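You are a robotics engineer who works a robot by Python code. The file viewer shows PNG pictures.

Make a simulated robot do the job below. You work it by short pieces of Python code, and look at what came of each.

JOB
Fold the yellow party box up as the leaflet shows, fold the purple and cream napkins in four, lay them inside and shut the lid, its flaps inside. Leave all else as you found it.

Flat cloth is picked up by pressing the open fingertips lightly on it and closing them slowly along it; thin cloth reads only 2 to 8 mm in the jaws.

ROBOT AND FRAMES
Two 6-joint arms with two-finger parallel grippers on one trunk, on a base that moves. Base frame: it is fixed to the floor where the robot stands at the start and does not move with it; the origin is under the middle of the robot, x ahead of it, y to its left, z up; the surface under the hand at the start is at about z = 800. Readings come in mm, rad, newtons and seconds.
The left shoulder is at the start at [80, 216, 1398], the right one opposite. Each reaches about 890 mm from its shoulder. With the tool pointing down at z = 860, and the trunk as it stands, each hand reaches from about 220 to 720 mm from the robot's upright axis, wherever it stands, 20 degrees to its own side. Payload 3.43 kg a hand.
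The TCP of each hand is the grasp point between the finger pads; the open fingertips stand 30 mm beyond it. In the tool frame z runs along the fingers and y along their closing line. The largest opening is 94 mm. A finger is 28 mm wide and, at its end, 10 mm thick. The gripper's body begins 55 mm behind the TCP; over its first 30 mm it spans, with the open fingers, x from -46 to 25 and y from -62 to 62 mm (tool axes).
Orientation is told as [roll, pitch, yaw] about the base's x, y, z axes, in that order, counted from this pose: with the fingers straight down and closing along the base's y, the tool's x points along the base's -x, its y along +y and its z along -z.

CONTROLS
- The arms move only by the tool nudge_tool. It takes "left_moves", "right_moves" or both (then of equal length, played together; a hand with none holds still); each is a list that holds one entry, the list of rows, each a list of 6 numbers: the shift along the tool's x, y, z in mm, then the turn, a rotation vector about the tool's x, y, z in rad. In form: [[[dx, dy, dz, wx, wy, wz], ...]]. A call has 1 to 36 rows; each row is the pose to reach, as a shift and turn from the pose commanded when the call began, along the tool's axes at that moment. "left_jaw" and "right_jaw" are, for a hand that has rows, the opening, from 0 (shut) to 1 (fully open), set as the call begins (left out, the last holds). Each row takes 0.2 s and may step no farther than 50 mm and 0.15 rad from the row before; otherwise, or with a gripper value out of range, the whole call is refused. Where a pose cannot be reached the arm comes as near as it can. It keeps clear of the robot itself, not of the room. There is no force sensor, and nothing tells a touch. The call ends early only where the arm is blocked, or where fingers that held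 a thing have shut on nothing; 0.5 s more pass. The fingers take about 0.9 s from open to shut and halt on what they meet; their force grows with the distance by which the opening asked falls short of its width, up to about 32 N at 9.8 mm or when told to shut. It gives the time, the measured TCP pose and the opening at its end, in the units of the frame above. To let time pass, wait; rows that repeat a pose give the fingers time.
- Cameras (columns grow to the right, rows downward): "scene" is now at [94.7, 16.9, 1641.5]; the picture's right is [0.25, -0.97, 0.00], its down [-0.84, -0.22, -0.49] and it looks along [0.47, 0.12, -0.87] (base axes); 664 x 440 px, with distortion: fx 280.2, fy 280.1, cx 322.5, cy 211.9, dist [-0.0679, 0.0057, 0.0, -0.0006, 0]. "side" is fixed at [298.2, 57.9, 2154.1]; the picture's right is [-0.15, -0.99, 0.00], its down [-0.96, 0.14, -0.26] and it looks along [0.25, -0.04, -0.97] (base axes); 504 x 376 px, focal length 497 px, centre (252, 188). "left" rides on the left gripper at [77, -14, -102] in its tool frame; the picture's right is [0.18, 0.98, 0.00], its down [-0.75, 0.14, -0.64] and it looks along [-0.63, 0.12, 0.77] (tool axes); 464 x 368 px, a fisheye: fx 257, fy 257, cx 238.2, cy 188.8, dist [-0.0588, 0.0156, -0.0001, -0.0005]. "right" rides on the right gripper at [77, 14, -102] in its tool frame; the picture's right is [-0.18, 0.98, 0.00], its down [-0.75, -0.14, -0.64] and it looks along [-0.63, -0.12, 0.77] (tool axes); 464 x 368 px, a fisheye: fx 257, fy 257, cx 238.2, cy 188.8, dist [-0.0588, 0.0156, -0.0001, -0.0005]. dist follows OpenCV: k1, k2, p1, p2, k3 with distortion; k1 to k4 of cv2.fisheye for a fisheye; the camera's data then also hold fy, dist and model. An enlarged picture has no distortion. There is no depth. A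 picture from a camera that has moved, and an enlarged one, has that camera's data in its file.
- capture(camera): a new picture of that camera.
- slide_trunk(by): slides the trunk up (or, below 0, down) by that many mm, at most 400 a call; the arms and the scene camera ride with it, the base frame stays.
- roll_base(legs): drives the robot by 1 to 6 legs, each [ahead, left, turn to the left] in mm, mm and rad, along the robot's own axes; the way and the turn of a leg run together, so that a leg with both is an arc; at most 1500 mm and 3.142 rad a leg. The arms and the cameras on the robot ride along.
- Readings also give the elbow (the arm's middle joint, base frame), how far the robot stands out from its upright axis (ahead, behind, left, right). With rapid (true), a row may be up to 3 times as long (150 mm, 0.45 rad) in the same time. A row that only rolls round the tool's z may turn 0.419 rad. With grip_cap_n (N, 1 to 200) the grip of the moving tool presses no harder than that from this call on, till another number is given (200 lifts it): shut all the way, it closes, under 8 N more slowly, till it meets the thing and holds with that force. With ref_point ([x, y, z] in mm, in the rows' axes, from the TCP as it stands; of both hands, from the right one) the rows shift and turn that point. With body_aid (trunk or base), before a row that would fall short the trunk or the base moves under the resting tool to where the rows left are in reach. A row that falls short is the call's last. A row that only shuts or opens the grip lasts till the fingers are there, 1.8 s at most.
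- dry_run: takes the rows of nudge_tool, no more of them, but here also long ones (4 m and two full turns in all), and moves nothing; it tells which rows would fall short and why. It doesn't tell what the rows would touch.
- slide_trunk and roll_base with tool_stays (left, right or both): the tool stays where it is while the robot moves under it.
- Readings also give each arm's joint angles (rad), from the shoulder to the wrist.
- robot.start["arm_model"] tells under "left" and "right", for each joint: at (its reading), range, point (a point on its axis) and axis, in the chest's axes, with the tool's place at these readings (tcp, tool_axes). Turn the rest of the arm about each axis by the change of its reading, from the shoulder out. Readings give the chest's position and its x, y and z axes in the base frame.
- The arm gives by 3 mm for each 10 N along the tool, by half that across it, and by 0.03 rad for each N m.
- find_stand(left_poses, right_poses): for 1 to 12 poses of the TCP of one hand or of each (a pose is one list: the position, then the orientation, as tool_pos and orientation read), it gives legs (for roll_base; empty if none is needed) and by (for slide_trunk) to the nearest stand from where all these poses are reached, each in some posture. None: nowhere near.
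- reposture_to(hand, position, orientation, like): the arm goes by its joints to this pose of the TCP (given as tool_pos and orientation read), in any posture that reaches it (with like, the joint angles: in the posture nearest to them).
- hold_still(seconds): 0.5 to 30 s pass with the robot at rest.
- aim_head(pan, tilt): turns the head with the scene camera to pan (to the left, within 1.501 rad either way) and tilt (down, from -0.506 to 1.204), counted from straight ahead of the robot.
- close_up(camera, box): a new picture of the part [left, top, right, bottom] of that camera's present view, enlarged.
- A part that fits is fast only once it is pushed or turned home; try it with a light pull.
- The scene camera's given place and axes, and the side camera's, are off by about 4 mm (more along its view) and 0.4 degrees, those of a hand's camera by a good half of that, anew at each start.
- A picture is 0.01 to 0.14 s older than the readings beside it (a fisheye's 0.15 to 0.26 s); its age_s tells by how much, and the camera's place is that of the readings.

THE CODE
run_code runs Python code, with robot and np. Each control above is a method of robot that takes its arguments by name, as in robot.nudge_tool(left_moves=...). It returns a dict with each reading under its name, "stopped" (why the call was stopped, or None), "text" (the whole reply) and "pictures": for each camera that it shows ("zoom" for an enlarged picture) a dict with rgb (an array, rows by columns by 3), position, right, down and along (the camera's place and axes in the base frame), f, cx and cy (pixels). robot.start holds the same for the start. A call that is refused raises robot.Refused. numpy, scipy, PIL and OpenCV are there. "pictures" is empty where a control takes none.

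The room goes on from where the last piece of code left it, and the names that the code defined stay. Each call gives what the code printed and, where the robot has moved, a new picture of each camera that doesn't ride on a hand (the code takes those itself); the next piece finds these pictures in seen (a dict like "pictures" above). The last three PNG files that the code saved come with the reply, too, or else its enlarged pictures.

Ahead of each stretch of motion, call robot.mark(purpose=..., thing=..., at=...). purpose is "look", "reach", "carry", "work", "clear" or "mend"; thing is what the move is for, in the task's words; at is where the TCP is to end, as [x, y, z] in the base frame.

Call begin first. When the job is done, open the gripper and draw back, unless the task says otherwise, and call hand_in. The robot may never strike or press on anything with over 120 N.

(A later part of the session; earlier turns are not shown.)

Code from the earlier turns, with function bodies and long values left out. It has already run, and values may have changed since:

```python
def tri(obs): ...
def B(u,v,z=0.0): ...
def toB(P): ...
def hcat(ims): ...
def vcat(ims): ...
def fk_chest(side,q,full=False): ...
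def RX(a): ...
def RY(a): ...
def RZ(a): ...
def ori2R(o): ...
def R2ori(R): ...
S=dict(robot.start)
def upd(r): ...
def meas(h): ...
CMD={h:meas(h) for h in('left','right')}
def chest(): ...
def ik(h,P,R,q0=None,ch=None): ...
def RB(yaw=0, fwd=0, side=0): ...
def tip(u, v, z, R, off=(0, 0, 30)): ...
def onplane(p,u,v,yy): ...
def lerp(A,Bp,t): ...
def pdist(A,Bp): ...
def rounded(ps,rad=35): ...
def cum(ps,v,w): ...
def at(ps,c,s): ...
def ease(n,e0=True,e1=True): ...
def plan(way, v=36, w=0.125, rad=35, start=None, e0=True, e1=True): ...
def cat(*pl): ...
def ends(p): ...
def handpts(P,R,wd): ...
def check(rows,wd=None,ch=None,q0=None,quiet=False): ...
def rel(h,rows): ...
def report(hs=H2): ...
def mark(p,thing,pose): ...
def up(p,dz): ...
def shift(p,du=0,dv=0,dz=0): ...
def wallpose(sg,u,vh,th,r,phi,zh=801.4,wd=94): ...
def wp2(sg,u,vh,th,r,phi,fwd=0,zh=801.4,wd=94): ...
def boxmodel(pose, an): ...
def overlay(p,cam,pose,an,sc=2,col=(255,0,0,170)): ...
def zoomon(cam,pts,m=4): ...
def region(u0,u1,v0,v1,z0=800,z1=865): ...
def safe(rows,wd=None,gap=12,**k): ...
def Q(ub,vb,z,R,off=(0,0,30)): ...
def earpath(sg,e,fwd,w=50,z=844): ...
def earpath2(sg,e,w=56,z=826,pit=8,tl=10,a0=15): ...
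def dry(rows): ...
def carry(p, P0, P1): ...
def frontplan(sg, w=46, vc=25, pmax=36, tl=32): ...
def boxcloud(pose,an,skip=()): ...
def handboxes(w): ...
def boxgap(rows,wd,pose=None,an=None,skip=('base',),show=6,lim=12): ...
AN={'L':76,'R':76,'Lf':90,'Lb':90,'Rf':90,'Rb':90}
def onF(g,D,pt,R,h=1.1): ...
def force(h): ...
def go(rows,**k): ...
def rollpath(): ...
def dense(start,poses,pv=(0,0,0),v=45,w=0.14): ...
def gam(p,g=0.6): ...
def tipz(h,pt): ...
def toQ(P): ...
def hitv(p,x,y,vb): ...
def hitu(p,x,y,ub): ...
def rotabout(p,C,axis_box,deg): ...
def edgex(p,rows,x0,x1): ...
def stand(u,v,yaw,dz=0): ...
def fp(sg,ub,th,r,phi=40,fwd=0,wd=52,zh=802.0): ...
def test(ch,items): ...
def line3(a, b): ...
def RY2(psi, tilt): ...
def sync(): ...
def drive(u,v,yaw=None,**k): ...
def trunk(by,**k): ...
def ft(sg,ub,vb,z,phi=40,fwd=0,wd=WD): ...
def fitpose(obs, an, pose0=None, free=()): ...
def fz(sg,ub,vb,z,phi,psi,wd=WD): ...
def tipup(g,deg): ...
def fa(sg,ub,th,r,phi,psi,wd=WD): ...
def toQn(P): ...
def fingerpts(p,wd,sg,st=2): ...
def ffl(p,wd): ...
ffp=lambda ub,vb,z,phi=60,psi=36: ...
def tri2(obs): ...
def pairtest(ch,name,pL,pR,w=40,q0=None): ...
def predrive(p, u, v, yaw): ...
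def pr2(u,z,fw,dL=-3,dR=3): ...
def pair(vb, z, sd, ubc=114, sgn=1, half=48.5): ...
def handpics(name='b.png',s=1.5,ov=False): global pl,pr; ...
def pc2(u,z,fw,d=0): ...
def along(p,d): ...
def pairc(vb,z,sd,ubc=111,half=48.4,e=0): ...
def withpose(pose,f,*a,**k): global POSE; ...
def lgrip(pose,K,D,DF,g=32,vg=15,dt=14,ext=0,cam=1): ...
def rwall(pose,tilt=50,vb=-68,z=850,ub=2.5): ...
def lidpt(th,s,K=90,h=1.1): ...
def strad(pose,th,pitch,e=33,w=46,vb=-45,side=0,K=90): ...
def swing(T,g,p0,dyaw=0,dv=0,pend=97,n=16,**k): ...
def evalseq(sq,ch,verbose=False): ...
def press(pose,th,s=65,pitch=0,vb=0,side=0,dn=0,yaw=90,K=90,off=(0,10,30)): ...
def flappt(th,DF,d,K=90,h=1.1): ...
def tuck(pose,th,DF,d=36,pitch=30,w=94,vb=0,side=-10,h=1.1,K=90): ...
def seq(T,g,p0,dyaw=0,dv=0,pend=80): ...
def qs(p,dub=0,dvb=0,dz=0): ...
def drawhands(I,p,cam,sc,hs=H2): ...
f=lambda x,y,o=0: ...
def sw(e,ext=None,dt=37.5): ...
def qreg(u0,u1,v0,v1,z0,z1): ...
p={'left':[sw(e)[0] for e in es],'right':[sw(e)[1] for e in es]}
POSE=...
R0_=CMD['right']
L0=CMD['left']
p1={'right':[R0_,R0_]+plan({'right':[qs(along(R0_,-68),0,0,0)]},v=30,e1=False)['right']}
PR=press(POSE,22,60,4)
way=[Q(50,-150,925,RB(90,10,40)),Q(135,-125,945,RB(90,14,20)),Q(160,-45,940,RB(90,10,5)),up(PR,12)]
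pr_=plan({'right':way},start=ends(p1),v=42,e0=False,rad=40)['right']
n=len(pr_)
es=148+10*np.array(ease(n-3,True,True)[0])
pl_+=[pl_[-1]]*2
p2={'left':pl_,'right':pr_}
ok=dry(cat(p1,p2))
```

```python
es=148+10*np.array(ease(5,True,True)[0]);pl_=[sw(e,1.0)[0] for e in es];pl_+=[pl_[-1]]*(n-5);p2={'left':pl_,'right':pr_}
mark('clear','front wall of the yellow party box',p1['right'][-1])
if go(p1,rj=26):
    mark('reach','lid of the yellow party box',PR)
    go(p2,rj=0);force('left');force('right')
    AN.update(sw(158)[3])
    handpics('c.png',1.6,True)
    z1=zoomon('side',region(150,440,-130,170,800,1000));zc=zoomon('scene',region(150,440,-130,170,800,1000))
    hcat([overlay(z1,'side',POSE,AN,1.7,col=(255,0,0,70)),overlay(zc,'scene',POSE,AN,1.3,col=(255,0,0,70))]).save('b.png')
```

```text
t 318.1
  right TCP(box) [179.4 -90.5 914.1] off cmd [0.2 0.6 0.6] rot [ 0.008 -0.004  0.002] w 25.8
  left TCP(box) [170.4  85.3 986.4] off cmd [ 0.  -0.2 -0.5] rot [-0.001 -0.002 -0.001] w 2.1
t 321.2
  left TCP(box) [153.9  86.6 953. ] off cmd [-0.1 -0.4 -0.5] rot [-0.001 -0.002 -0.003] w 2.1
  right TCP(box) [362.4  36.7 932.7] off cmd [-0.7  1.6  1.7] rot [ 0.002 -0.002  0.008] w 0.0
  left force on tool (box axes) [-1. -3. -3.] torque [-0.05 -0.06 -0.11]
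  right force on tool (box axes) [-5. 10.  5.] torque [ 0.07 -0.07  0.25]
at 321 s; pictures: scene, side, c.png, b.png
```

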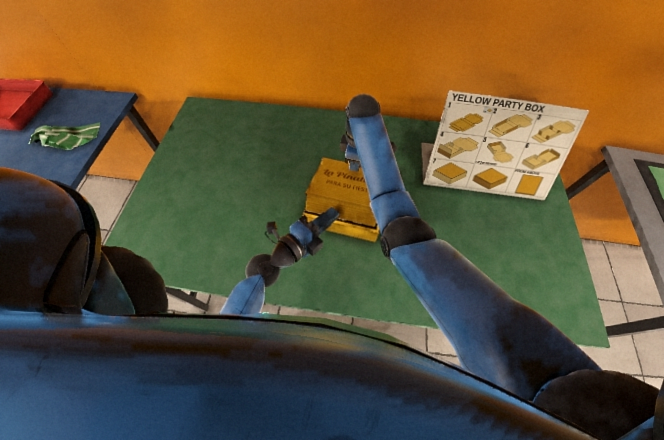

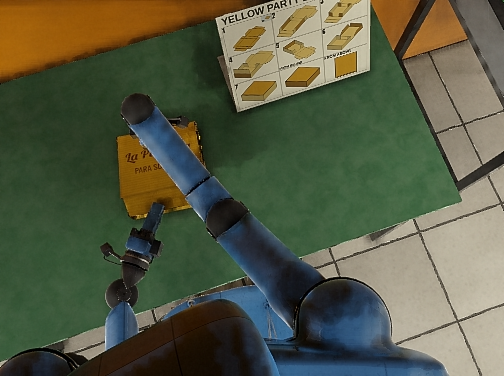

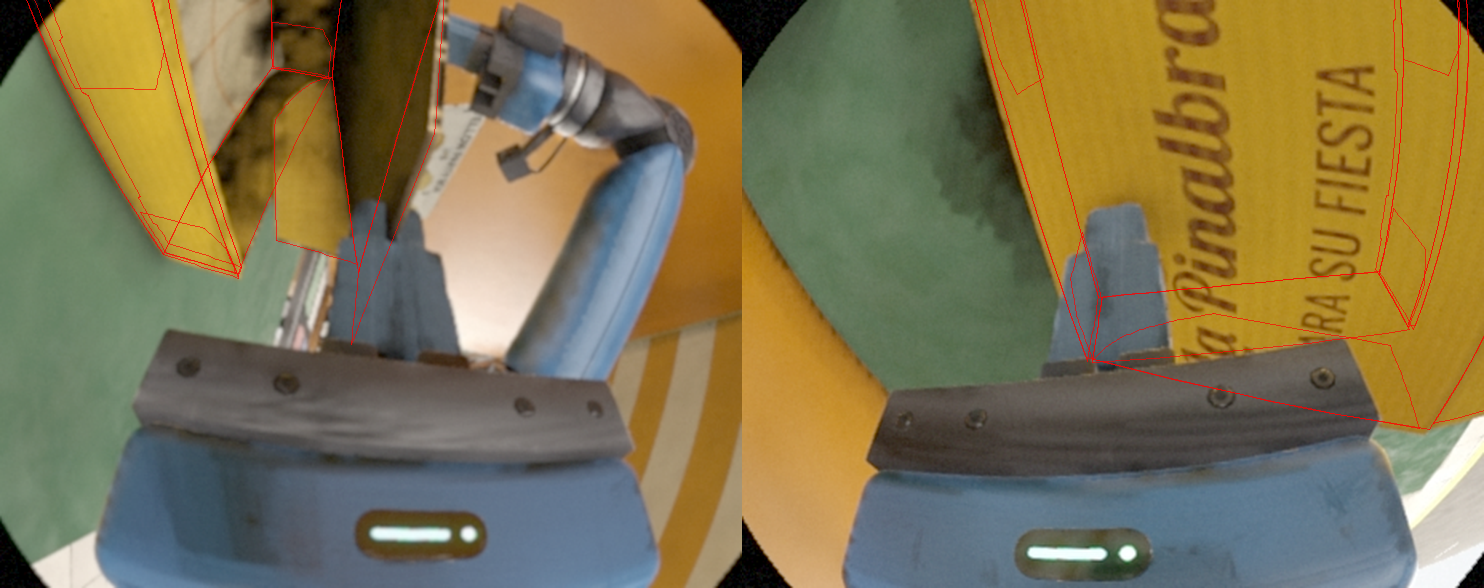

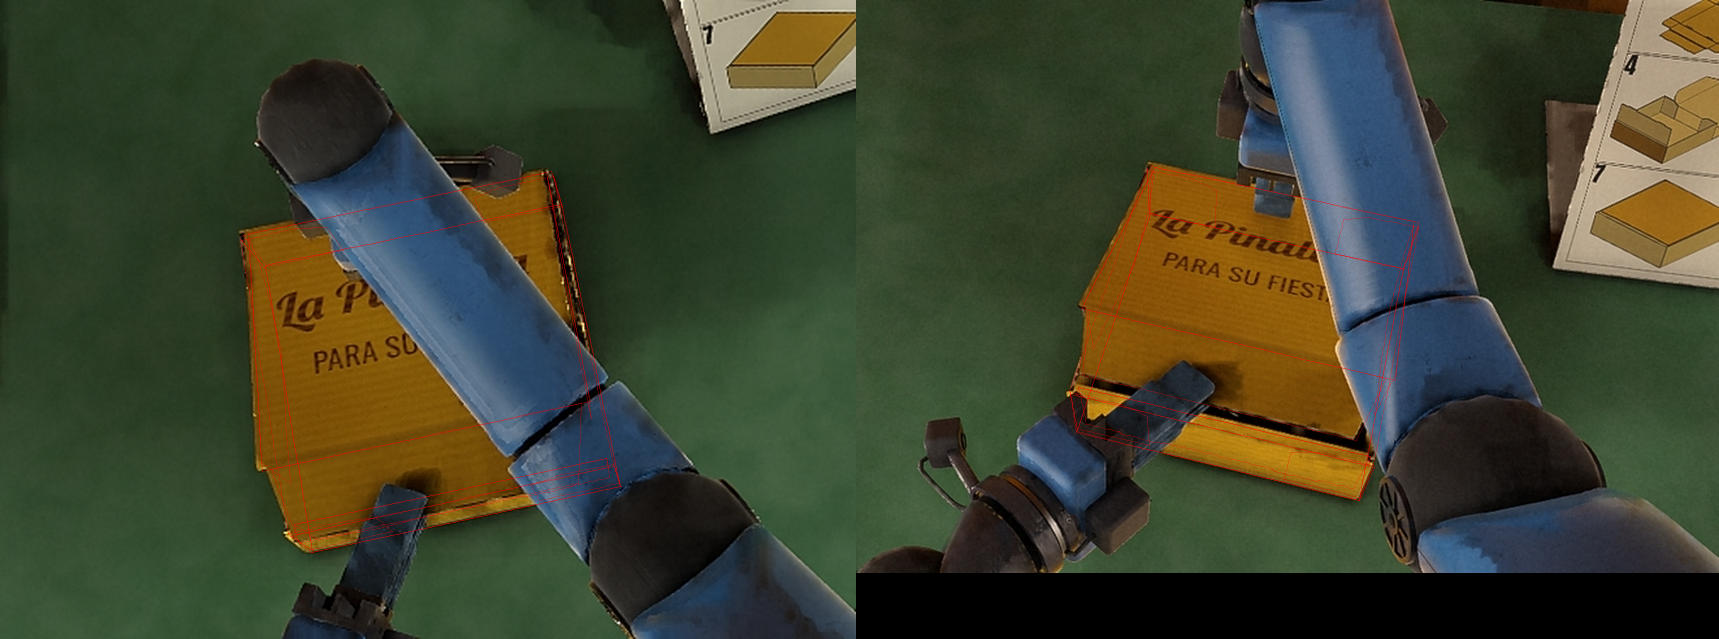

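```python
OFR=meas('right')[0]-CMD['right'][0]
def prs(th,dn=2.5,s=60):
    p=press(POSE,th,s,4,dn=dn,off=(0,9,30));return (p[0]-OFR,p[1])
pa={'right':plan({'right':[prs(22)]},v=8)['right']}
L1=CMD['left'];T0=tuck(POSE,22.5,58,36,30,94,0,-6,h=14)
mid=lerp(along(L1,-18),T0,.45);mid=qs(mid,-10,0,0)
pb={'left':[L1]*4+plan({'left':[along(L1,-18),mid,T0]},v=30,w=0.13,rad=15)['left']}
q=safe(cat(pa,pb),{'left':94,'right':0});boxgap(pb,{'left':94},an={**AN,'DF':60},lim=20);ok=dry(cat(pa,pb))
if ok:
    mark('work','lid of the yellow party box',pa['right'][-1])
    go(pa);print('right deflection',(meas('right')[0]-CMD['right'][0]-OFR).round(1))
    zl=zoomon('left',qreg(140,200,-20,20,880,930));zr=zoomon('right',qreg(140,200,-20,20,875,905))
    hcat([overlay(gam(zl),'left',POSE,AN,1.7,col=(255,0,0,0)),drawhands(overlay(gam(zr),'right',POSE,AN,1.7,col=(255,0,0,0)),zr,'right',1.7,['right'])]).save('a.png')
```

```text
rows 18 hand gap 104@1 arm gap 47@17 {'right': ('err 0.0 margin 0.29 dq 0.02 zmin 884', [-0.46, 0.76, 0.0, 1.0, -0.03, -1.69, -1.11]), 'left': ('err 0.0 margin 0.17 dq 0.52 zmin 877', [-0.64, -0.23, 0.0, 2.35, -0.22, -1.63, -0.98])}
 boxgap left ['0:8 tip/DF', '1:8 tip/DF', '2:8 tip/DF', '3:8 tip/DF', '4:10 tip/DF', '13:17 tip/DF', '14:15 tip/DF']
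dry: every row is in reach
t 322.1
  right TCP(box) [360.7  35.6 919.1] off cmd [-1.2  1.8  4.1] rot [ 0.002 -0.002  0.008] w 0.0
right deflection [-0.5  0.2  2.5]
at 322 s; pictures: scene, side, a.png
```

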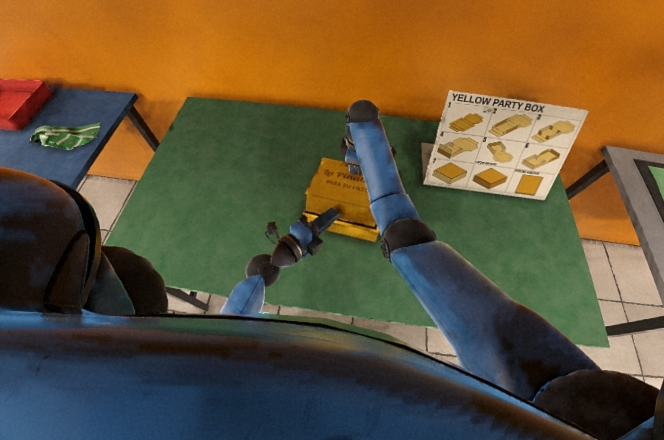

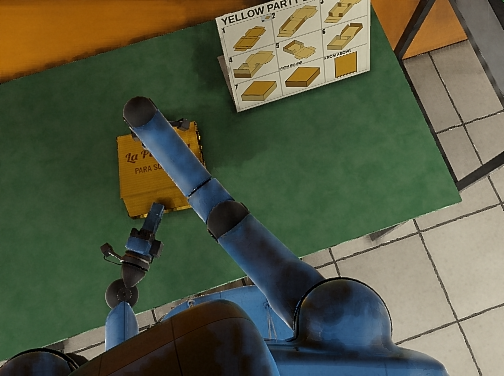

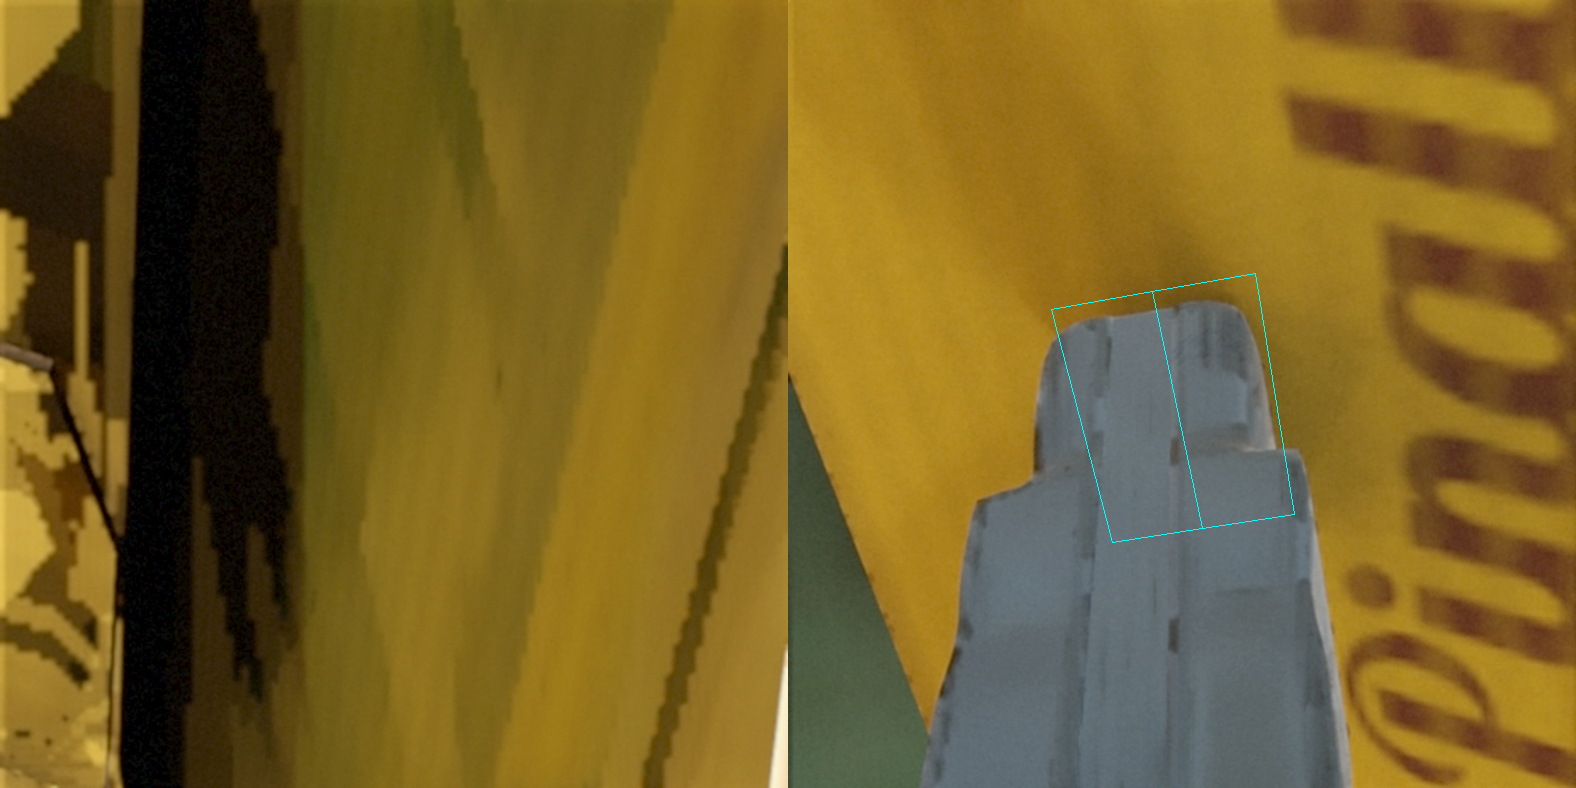

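```python
a1=along(L1,-18);m1=lerp(a1,T0,.12);m1=(qs(m1,-4,0,0)[0],m1[1]);m2=lerp(a1,T0,.26);m2=(qs(m2,-7,0,0)[0],m2[1]);m3=lerp(a1,T0,.40);m3=(qs(m3,-10,0,0)[0],m3[1])
rest=plan({'left':[T0]},start={'left':m3},v=30,w=0.13,e0=False)['left']
pb={'left':[L1]*4+[along(L1,-8),lerp(a1,m1,.4),m1,lerp(m1,m2,.6),m2,m3]+rest}
q=S['left_joint angles']
for p_ in pb['left'][3:]:
    q=ik('left',*p_,q0=q)[0];print(q.round(2))
safe(pb,{'left':94,'right':0});boxgap(pb,{'left':94},an={**AN,'DF':60},lim=20)
if dry(pb):
    mark('reach','front flap of the lid',T0)
    go(pb,lj=94);print('right deflection',(meas('right')[0]-CMD['right'][0]-OFR).round(1))
    AN['DF']=60
    handpics('c.png',1.6,True)
    z1=zoomon('side',region(150,440,-130,170,800,1000));zc=zoomon('scene',region(150,440,-130,170,800,1000))
    hcat([overlay(z1,'side',POSE,AN,1.7,col=(255,0,0,70)),overlay(zc,'scene',POSE,AN,1.3,col=(255,0,0,70))]).save('b.png')
```

```text
[-0.17 -0.54  0.    2.13  1.19 -0.39 -2.71]
[-0.15 -0.56  0.    2.15  1.23 -0.41 -2.75]
[-0.17 -0.6   0.    2.19  1.07 -0.4  -2.59]
[-0.23 -0.61  0.    2.23  0.74 -0.38 -2.23]
[-0.31 -0.61  0.    2.28  0.37 -0.43 -1.84]
[-0.36 -0.61  0.    2.3   0.18 -0.49 -1.63]
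[-0.47 -0.58  0.    2.35 -0.09 -0.69 -1.31]
[-0.52 -0.54  0.    2.38 -0.17 -0.87 -1.19]
[-0.57 -0.48  0.    2.39 -0.21 -1.04 -1.12]
[-0.6  -0.42  0.    2.4  -0.23 -1.22 -1.07]
[-0.62 -0.35  0.    2.39 -0.23 -1.38 -1.04]
[-0.63 -0.29  0.    2.37 -0.23 -1.51 -1.01]
[-0.63 -0.25  0.    2.36 -0.22 -1.59 -0.99]
[-0.63 -0.23  0.    2.35 -0.22 -1.63 -0.99]
rows 17 hand gap 104@0 arm gap 47@16 {'left': ('err 0.0 margin 0.17 dq 0.40 zmin 877', [-0.63, -0.23, 0.0, 2.35, -0.22, -1.63, -0.99])}
 boxgap left ['0:8 tip/DF', '1:8 tip/DF', '2:8 tip/DF', '3:8 tip/DF', '4:8 tip/DF', '5:18 tip/DF', '15:17 tip/DF', '16:15 tip/DF']
dry: every row is in reach
t 327.0
  left TCP(box) [113.2  58.6 932.8] off cmd [-0.7  0.2 -1.2] rot [0.004 0.002 0.001] w 94.0
right deflection [-0.6  0.1  0.4]
at 327 s; pictures: scene, side, c.png, b.png
```

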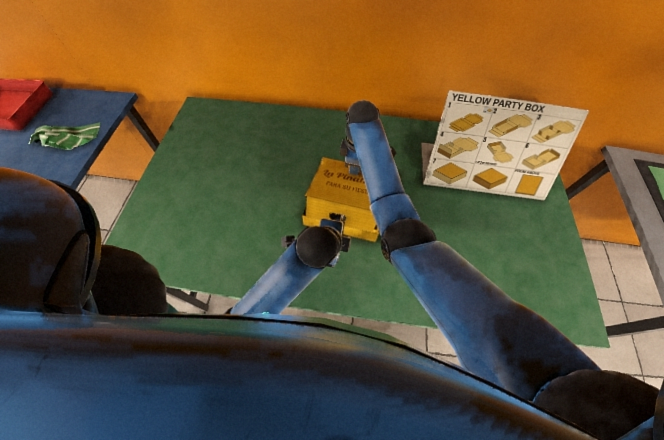

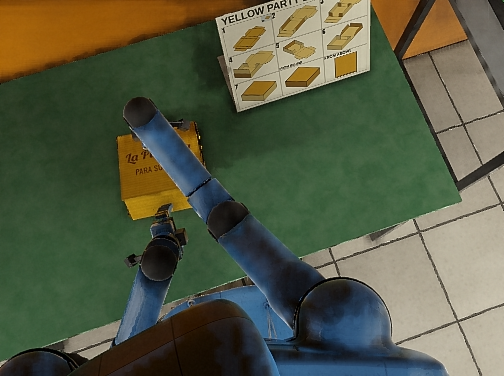

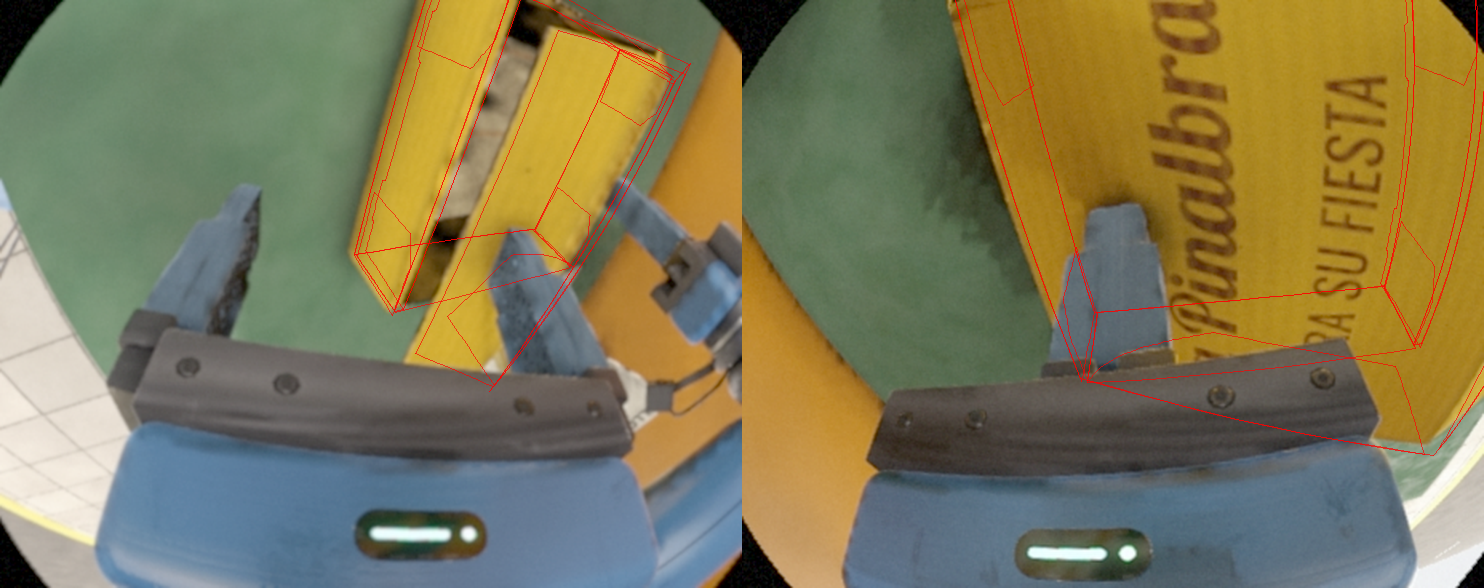

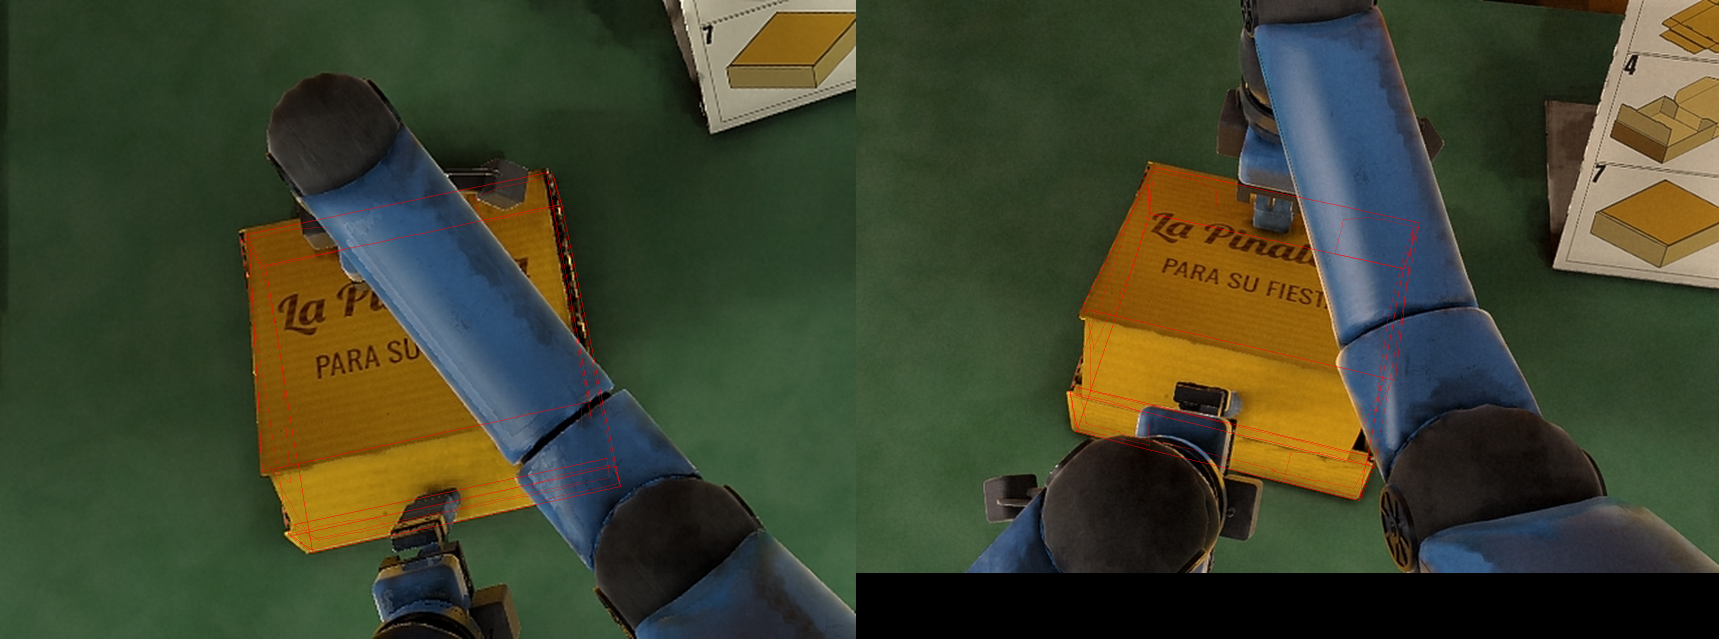

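```python
zl=robot.close_up(camera='left',box=[250,0,440,120])['pictures']['zoom'];zl2=robot.close_up(camera='left',box=[205,110,345,240])['pictures']['zoom']
A2={**AN,'D':70,'DF':60}
hcat([overlay(gam(zl),'left',POSE,A2,1.8,col=(255,0,0,90)),overlay(gam(zl2),'left',POSE,A2,1.8,col=(255,0,0,90))]).save('a.png')
z1=zoomon('side',qreg(-25,40,60,120,800,945));zc=zoomon('scene',qreg(-25,40,60,120,800,945))
hcat([overlay(gam(z1),'side',POSE,A2,1.7,col=(255,0,0,70)),overlay(gam(zc),'scene',POSE,A2,1.3,col=(255,0,0,70))]).save('b.png')
print(zl['rgb'].shape,zl2['rgb'].shape)
```

```text
(464, 464, 3) (464, 464, 3)
at 327 s; pictures: a.png, b.png
```

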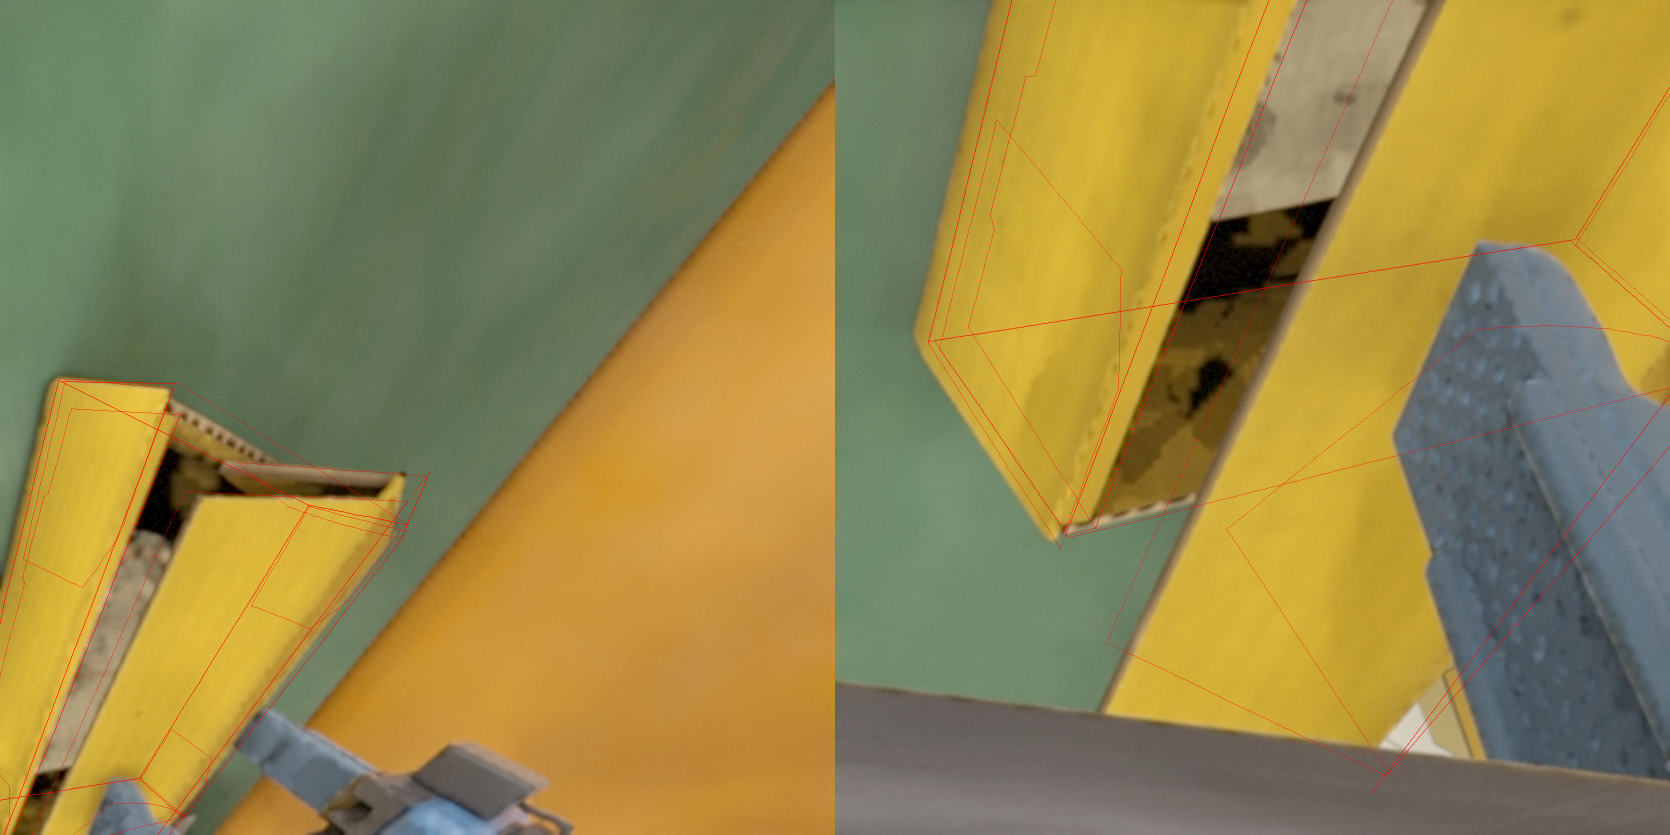

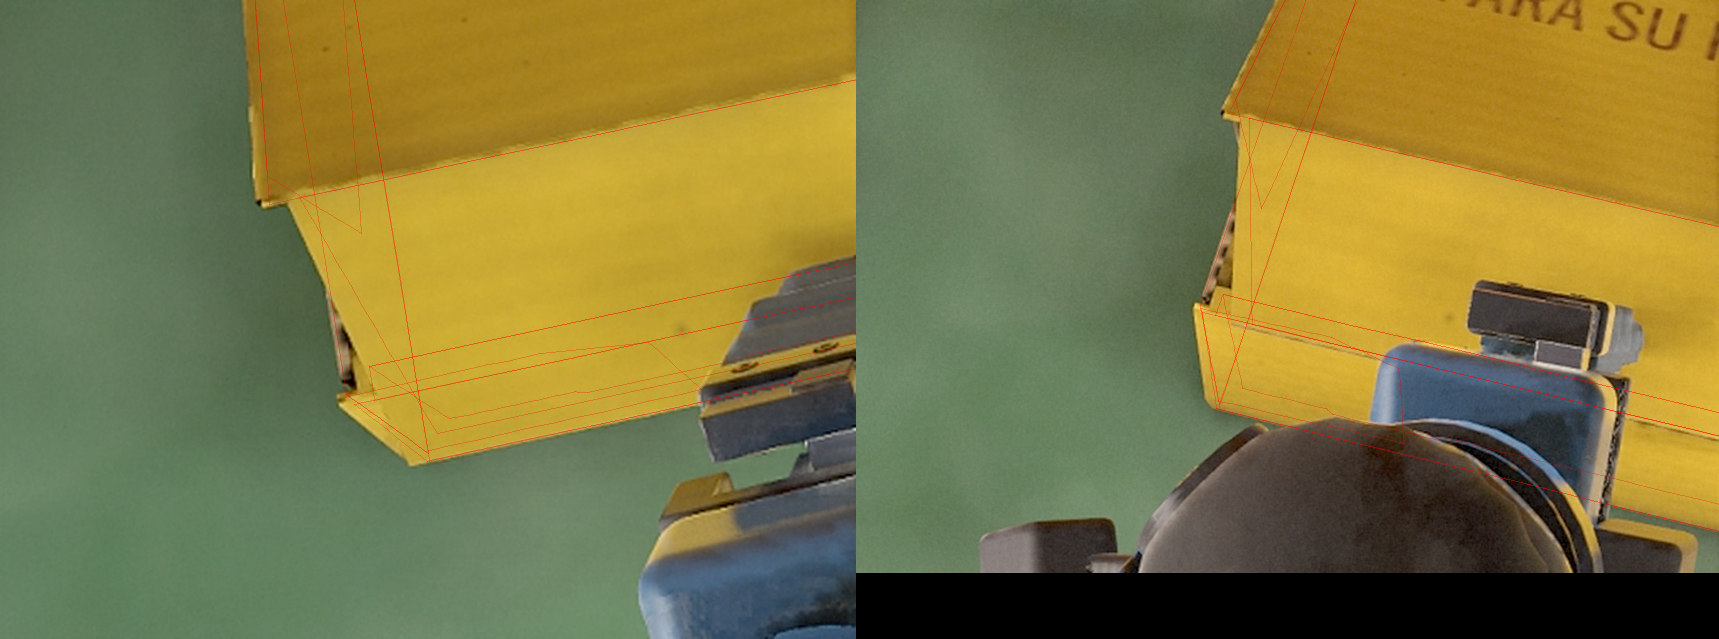

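```python
f=lambda x,y,s,o=0:((x-o)/s-.5,y/s-.5)
oL=[(zl,'left','D',2,*f(401,479,1.8)),(zl,'left','DF',3,*f(388,500,1.8)),(zl,'left','DF',2,*f(199,496,1.8)),(zl,'left','DL',6,*f(225,468,1.8)),(zl,'left','F',2,*f(168,390,1.8)),(zl,'left','F',3,*f(57,381,1.8)),(zl2,'left','F',1,*f(1058,537,1.8,835)),(zl2,'left','F',0,*f(921,340,1.8,835))]
oS=[(z1,'side','D',2,*f(262,204,1.7)),(z1,'side','DF',3,*f(290,201,1.7)),(z1,'side','DF',2,*f(408,460,1.7)),(z1,'side','F',2,*f(343,400,1.7))]
oC=[(zc,'scene','D',2,*f(1223,114,1.3,856)),(zc,'scene','DF',3,*f(1240,119,1.3,856)),(zc,'scene','DF',2,*f(1232,315,1.3,856)),(zc,'scene','F',2,*f(1197,305,1.3,856)),(zc,'scene','F',3,*f(1211,404,1.3,856))]
fitpose(oL,A2,free=('K','D','DF'));r=fitpose(oL+oS+oC,A2,free=('K','D','DF'))
```

```text
fit [188.63  51.21  -5.27  85.27  76.6   36.27] res [1.6 0.6 0.1 1.7 1.1 0.6 3.6 2.2]
fit [189.46  52.97  -5.92  85.92  75.92  34.79] res [3.  1.4 2.6 3.3 3.2 2.6 2.5 1.  1.4 2.1 2.  1.1 1.5 2.4 2.6 1.2 0.7]
at 327 s; pictures: none, as the robot has not moved
```

```python
POSE=[189.3,52.3,-5.7];AN.update(K=86,D=76,DF=35)
def tk(th,DF,d=37,h=1.1):
    u,z=flappt(th,DF,d,86,h);return Q(u,0,z,RB(-90,30,-6),(0,55.5,29.3))
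Rc=CMD['right'];m=meas('right');print(toQ(m[0]+m[1]@[0,8,30]),lidpt(18,63,86))
dfs=[35,42,50,58,66,73,78,80]
pl_=[tk(18.3,35,37,9)]+[tk(18.3,a) for a in dfs];pr_=[Rc]+[up(Rc,-np.interp(a,[45,80],[0,2])) for a in dfs]
p={'left':pl_,'right':pr_}
safe(p,{'left':94,'right':0});boxgap({'left':[tk(18.3,80),tk(18,101),tk(12,98,35)]},{'left':94},an={**AN,'DF':101},skip=('base','DF'),lim=25)
if dry(p):
    mark('work','front flap of the lid',tk(18,100))
    go(p);force('left');print('right off',(meas('right')[0]-CMD['right'][0]).round(1))
    AN['DF']=80
    handpics('c.png',1.6,True)
    z1=zoomon('side',region(150,440,-130,170,800,1000));zc=zoomon('scene',region(150,440,-130,170,800,1000))
    hcat([overlay(z1,'side',POSE,AN,1.7,col=(255,0,0,70)),overlay(zc,'scene',POSE,AN,1.3,col=(255,0,0,70))]).save('b.png')
```

```text
[166.17932366   0.29536134 886.51398819] [165.85289425 885.25955001]
rows 9 hand gap 118@8 arm gap 53@0 {'left': ('err 0.0 margin 0.23 dq 0.03 zmin 841', [-0.59, -0.23, 0.0, 2.23, -0.2, -1.5, -1.0]), 'right': ('err 0.0 margin 0.32 dq 0.02 zmin 882', [-0.46, 0.75, 0.0, 0.99, -0.03, -1.68, -1.11])}
 boxgap left ['0:23 finger/D', '1:14 finger/D', '2:3 tip/F2']
dry: every row is in reach
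t 329.1
  left TCP(box) [131.6  57.5 895.8] off cmd [-0.8 -0.2 -1.1] rot [ 0.002 -0.    -0.001] w 93.7
  right TCP(box) [361.6  35.  915.3] off cmd [-0.3  1.3  2.3] rot [ 0.002 -0.003  0.008] w 0.0
  left force on tool (box axes) [-6. -2. -6.] torque [ 0.06 -0.01 -0.02]
right off [-0.5  1.2  2.3]
at 329 s; pictures: scene, side, c.png, b.png
```

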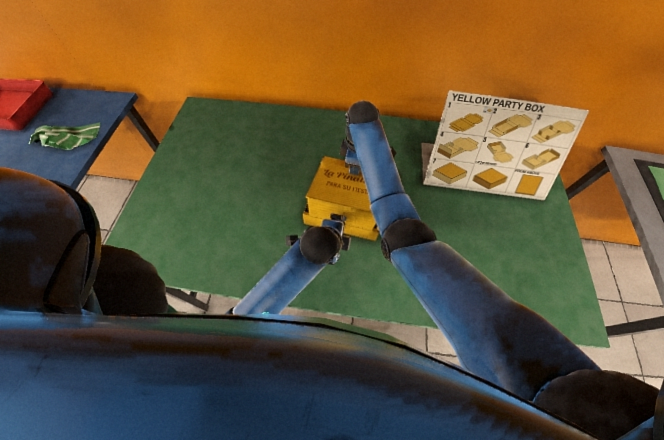

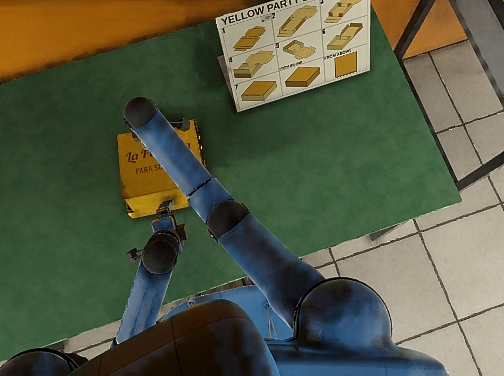

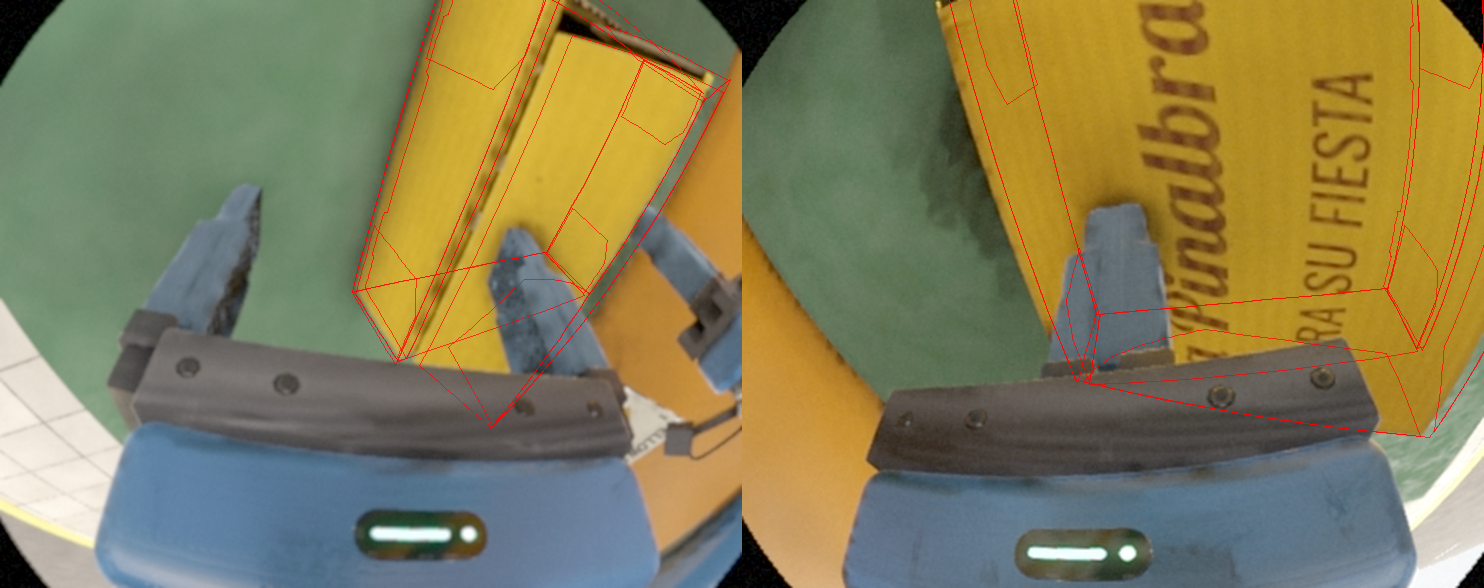

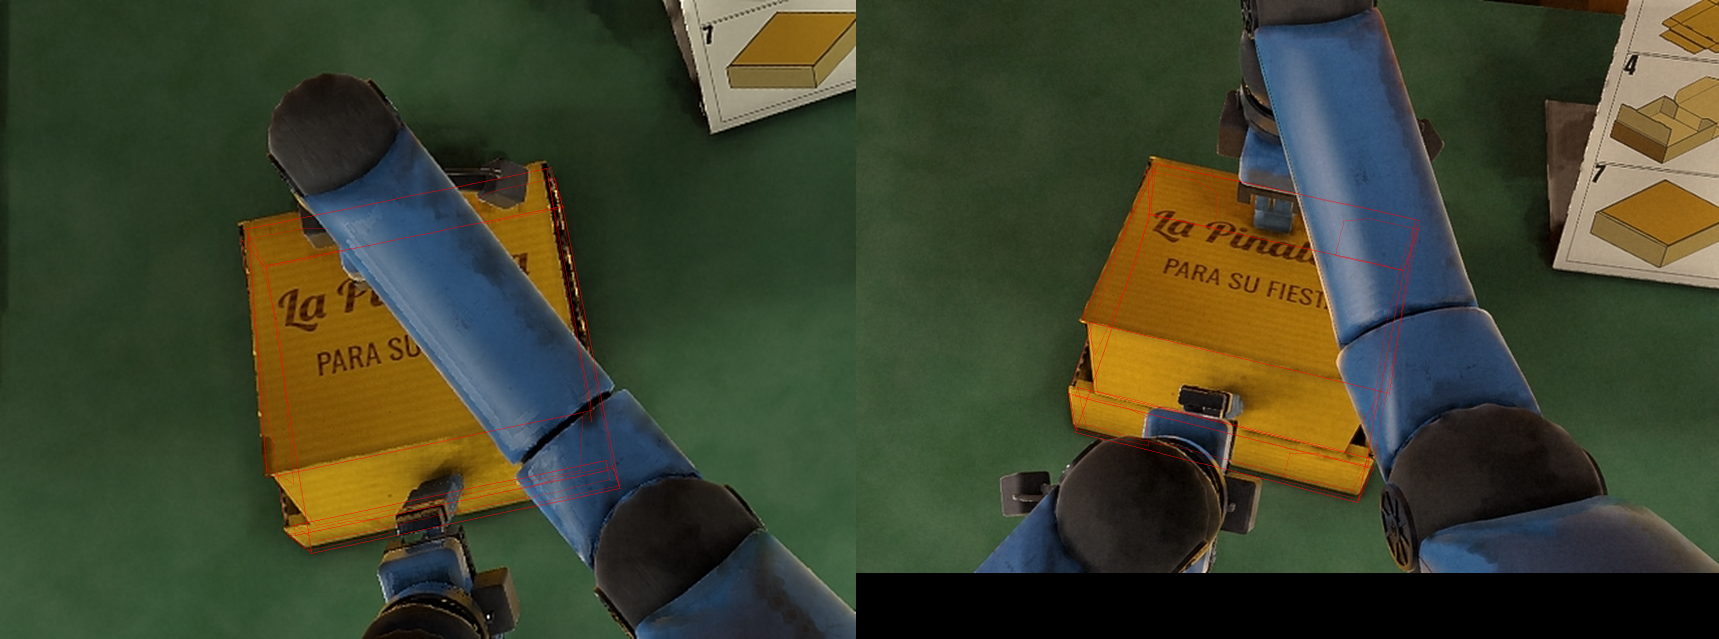

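```python
POSE=[193.5,52.5,-5.7];AN.update(K=86,D=78.5,DF=62)
zl=robot.close_up(camera='left',box=[320,0,460,110])['pictures']['zoom'];zl2=robot.close_up(camera='left',box=[210,120,350,250])['pictures']['zoom']
hcat([overlay(gam(zl),'left',POSE,AN,1.8,col=(255,0,0,90)),drawhands(overlay(gam(zl2),'left',POSE,AN,1.8,col=(255,0,0,90)),zl2,'left',1.8,['left'])]).save('a.png')
z1=zoomon('side',qreg(-25,235,-120,120,800,930));zc=zoomon('scene',qreg(-25,235,-120,120,800,930))
overlay(gam(z1),'side',POSE,AN,2.8,col=(255,0,0,70)).save('b.png');overlay(gam(zc),'scene',POSE,AN,2.2,col=(255,0,0,70)).save('c.png')
```

```text
at 329 s; pictures: a.png, b.png, c.png
```

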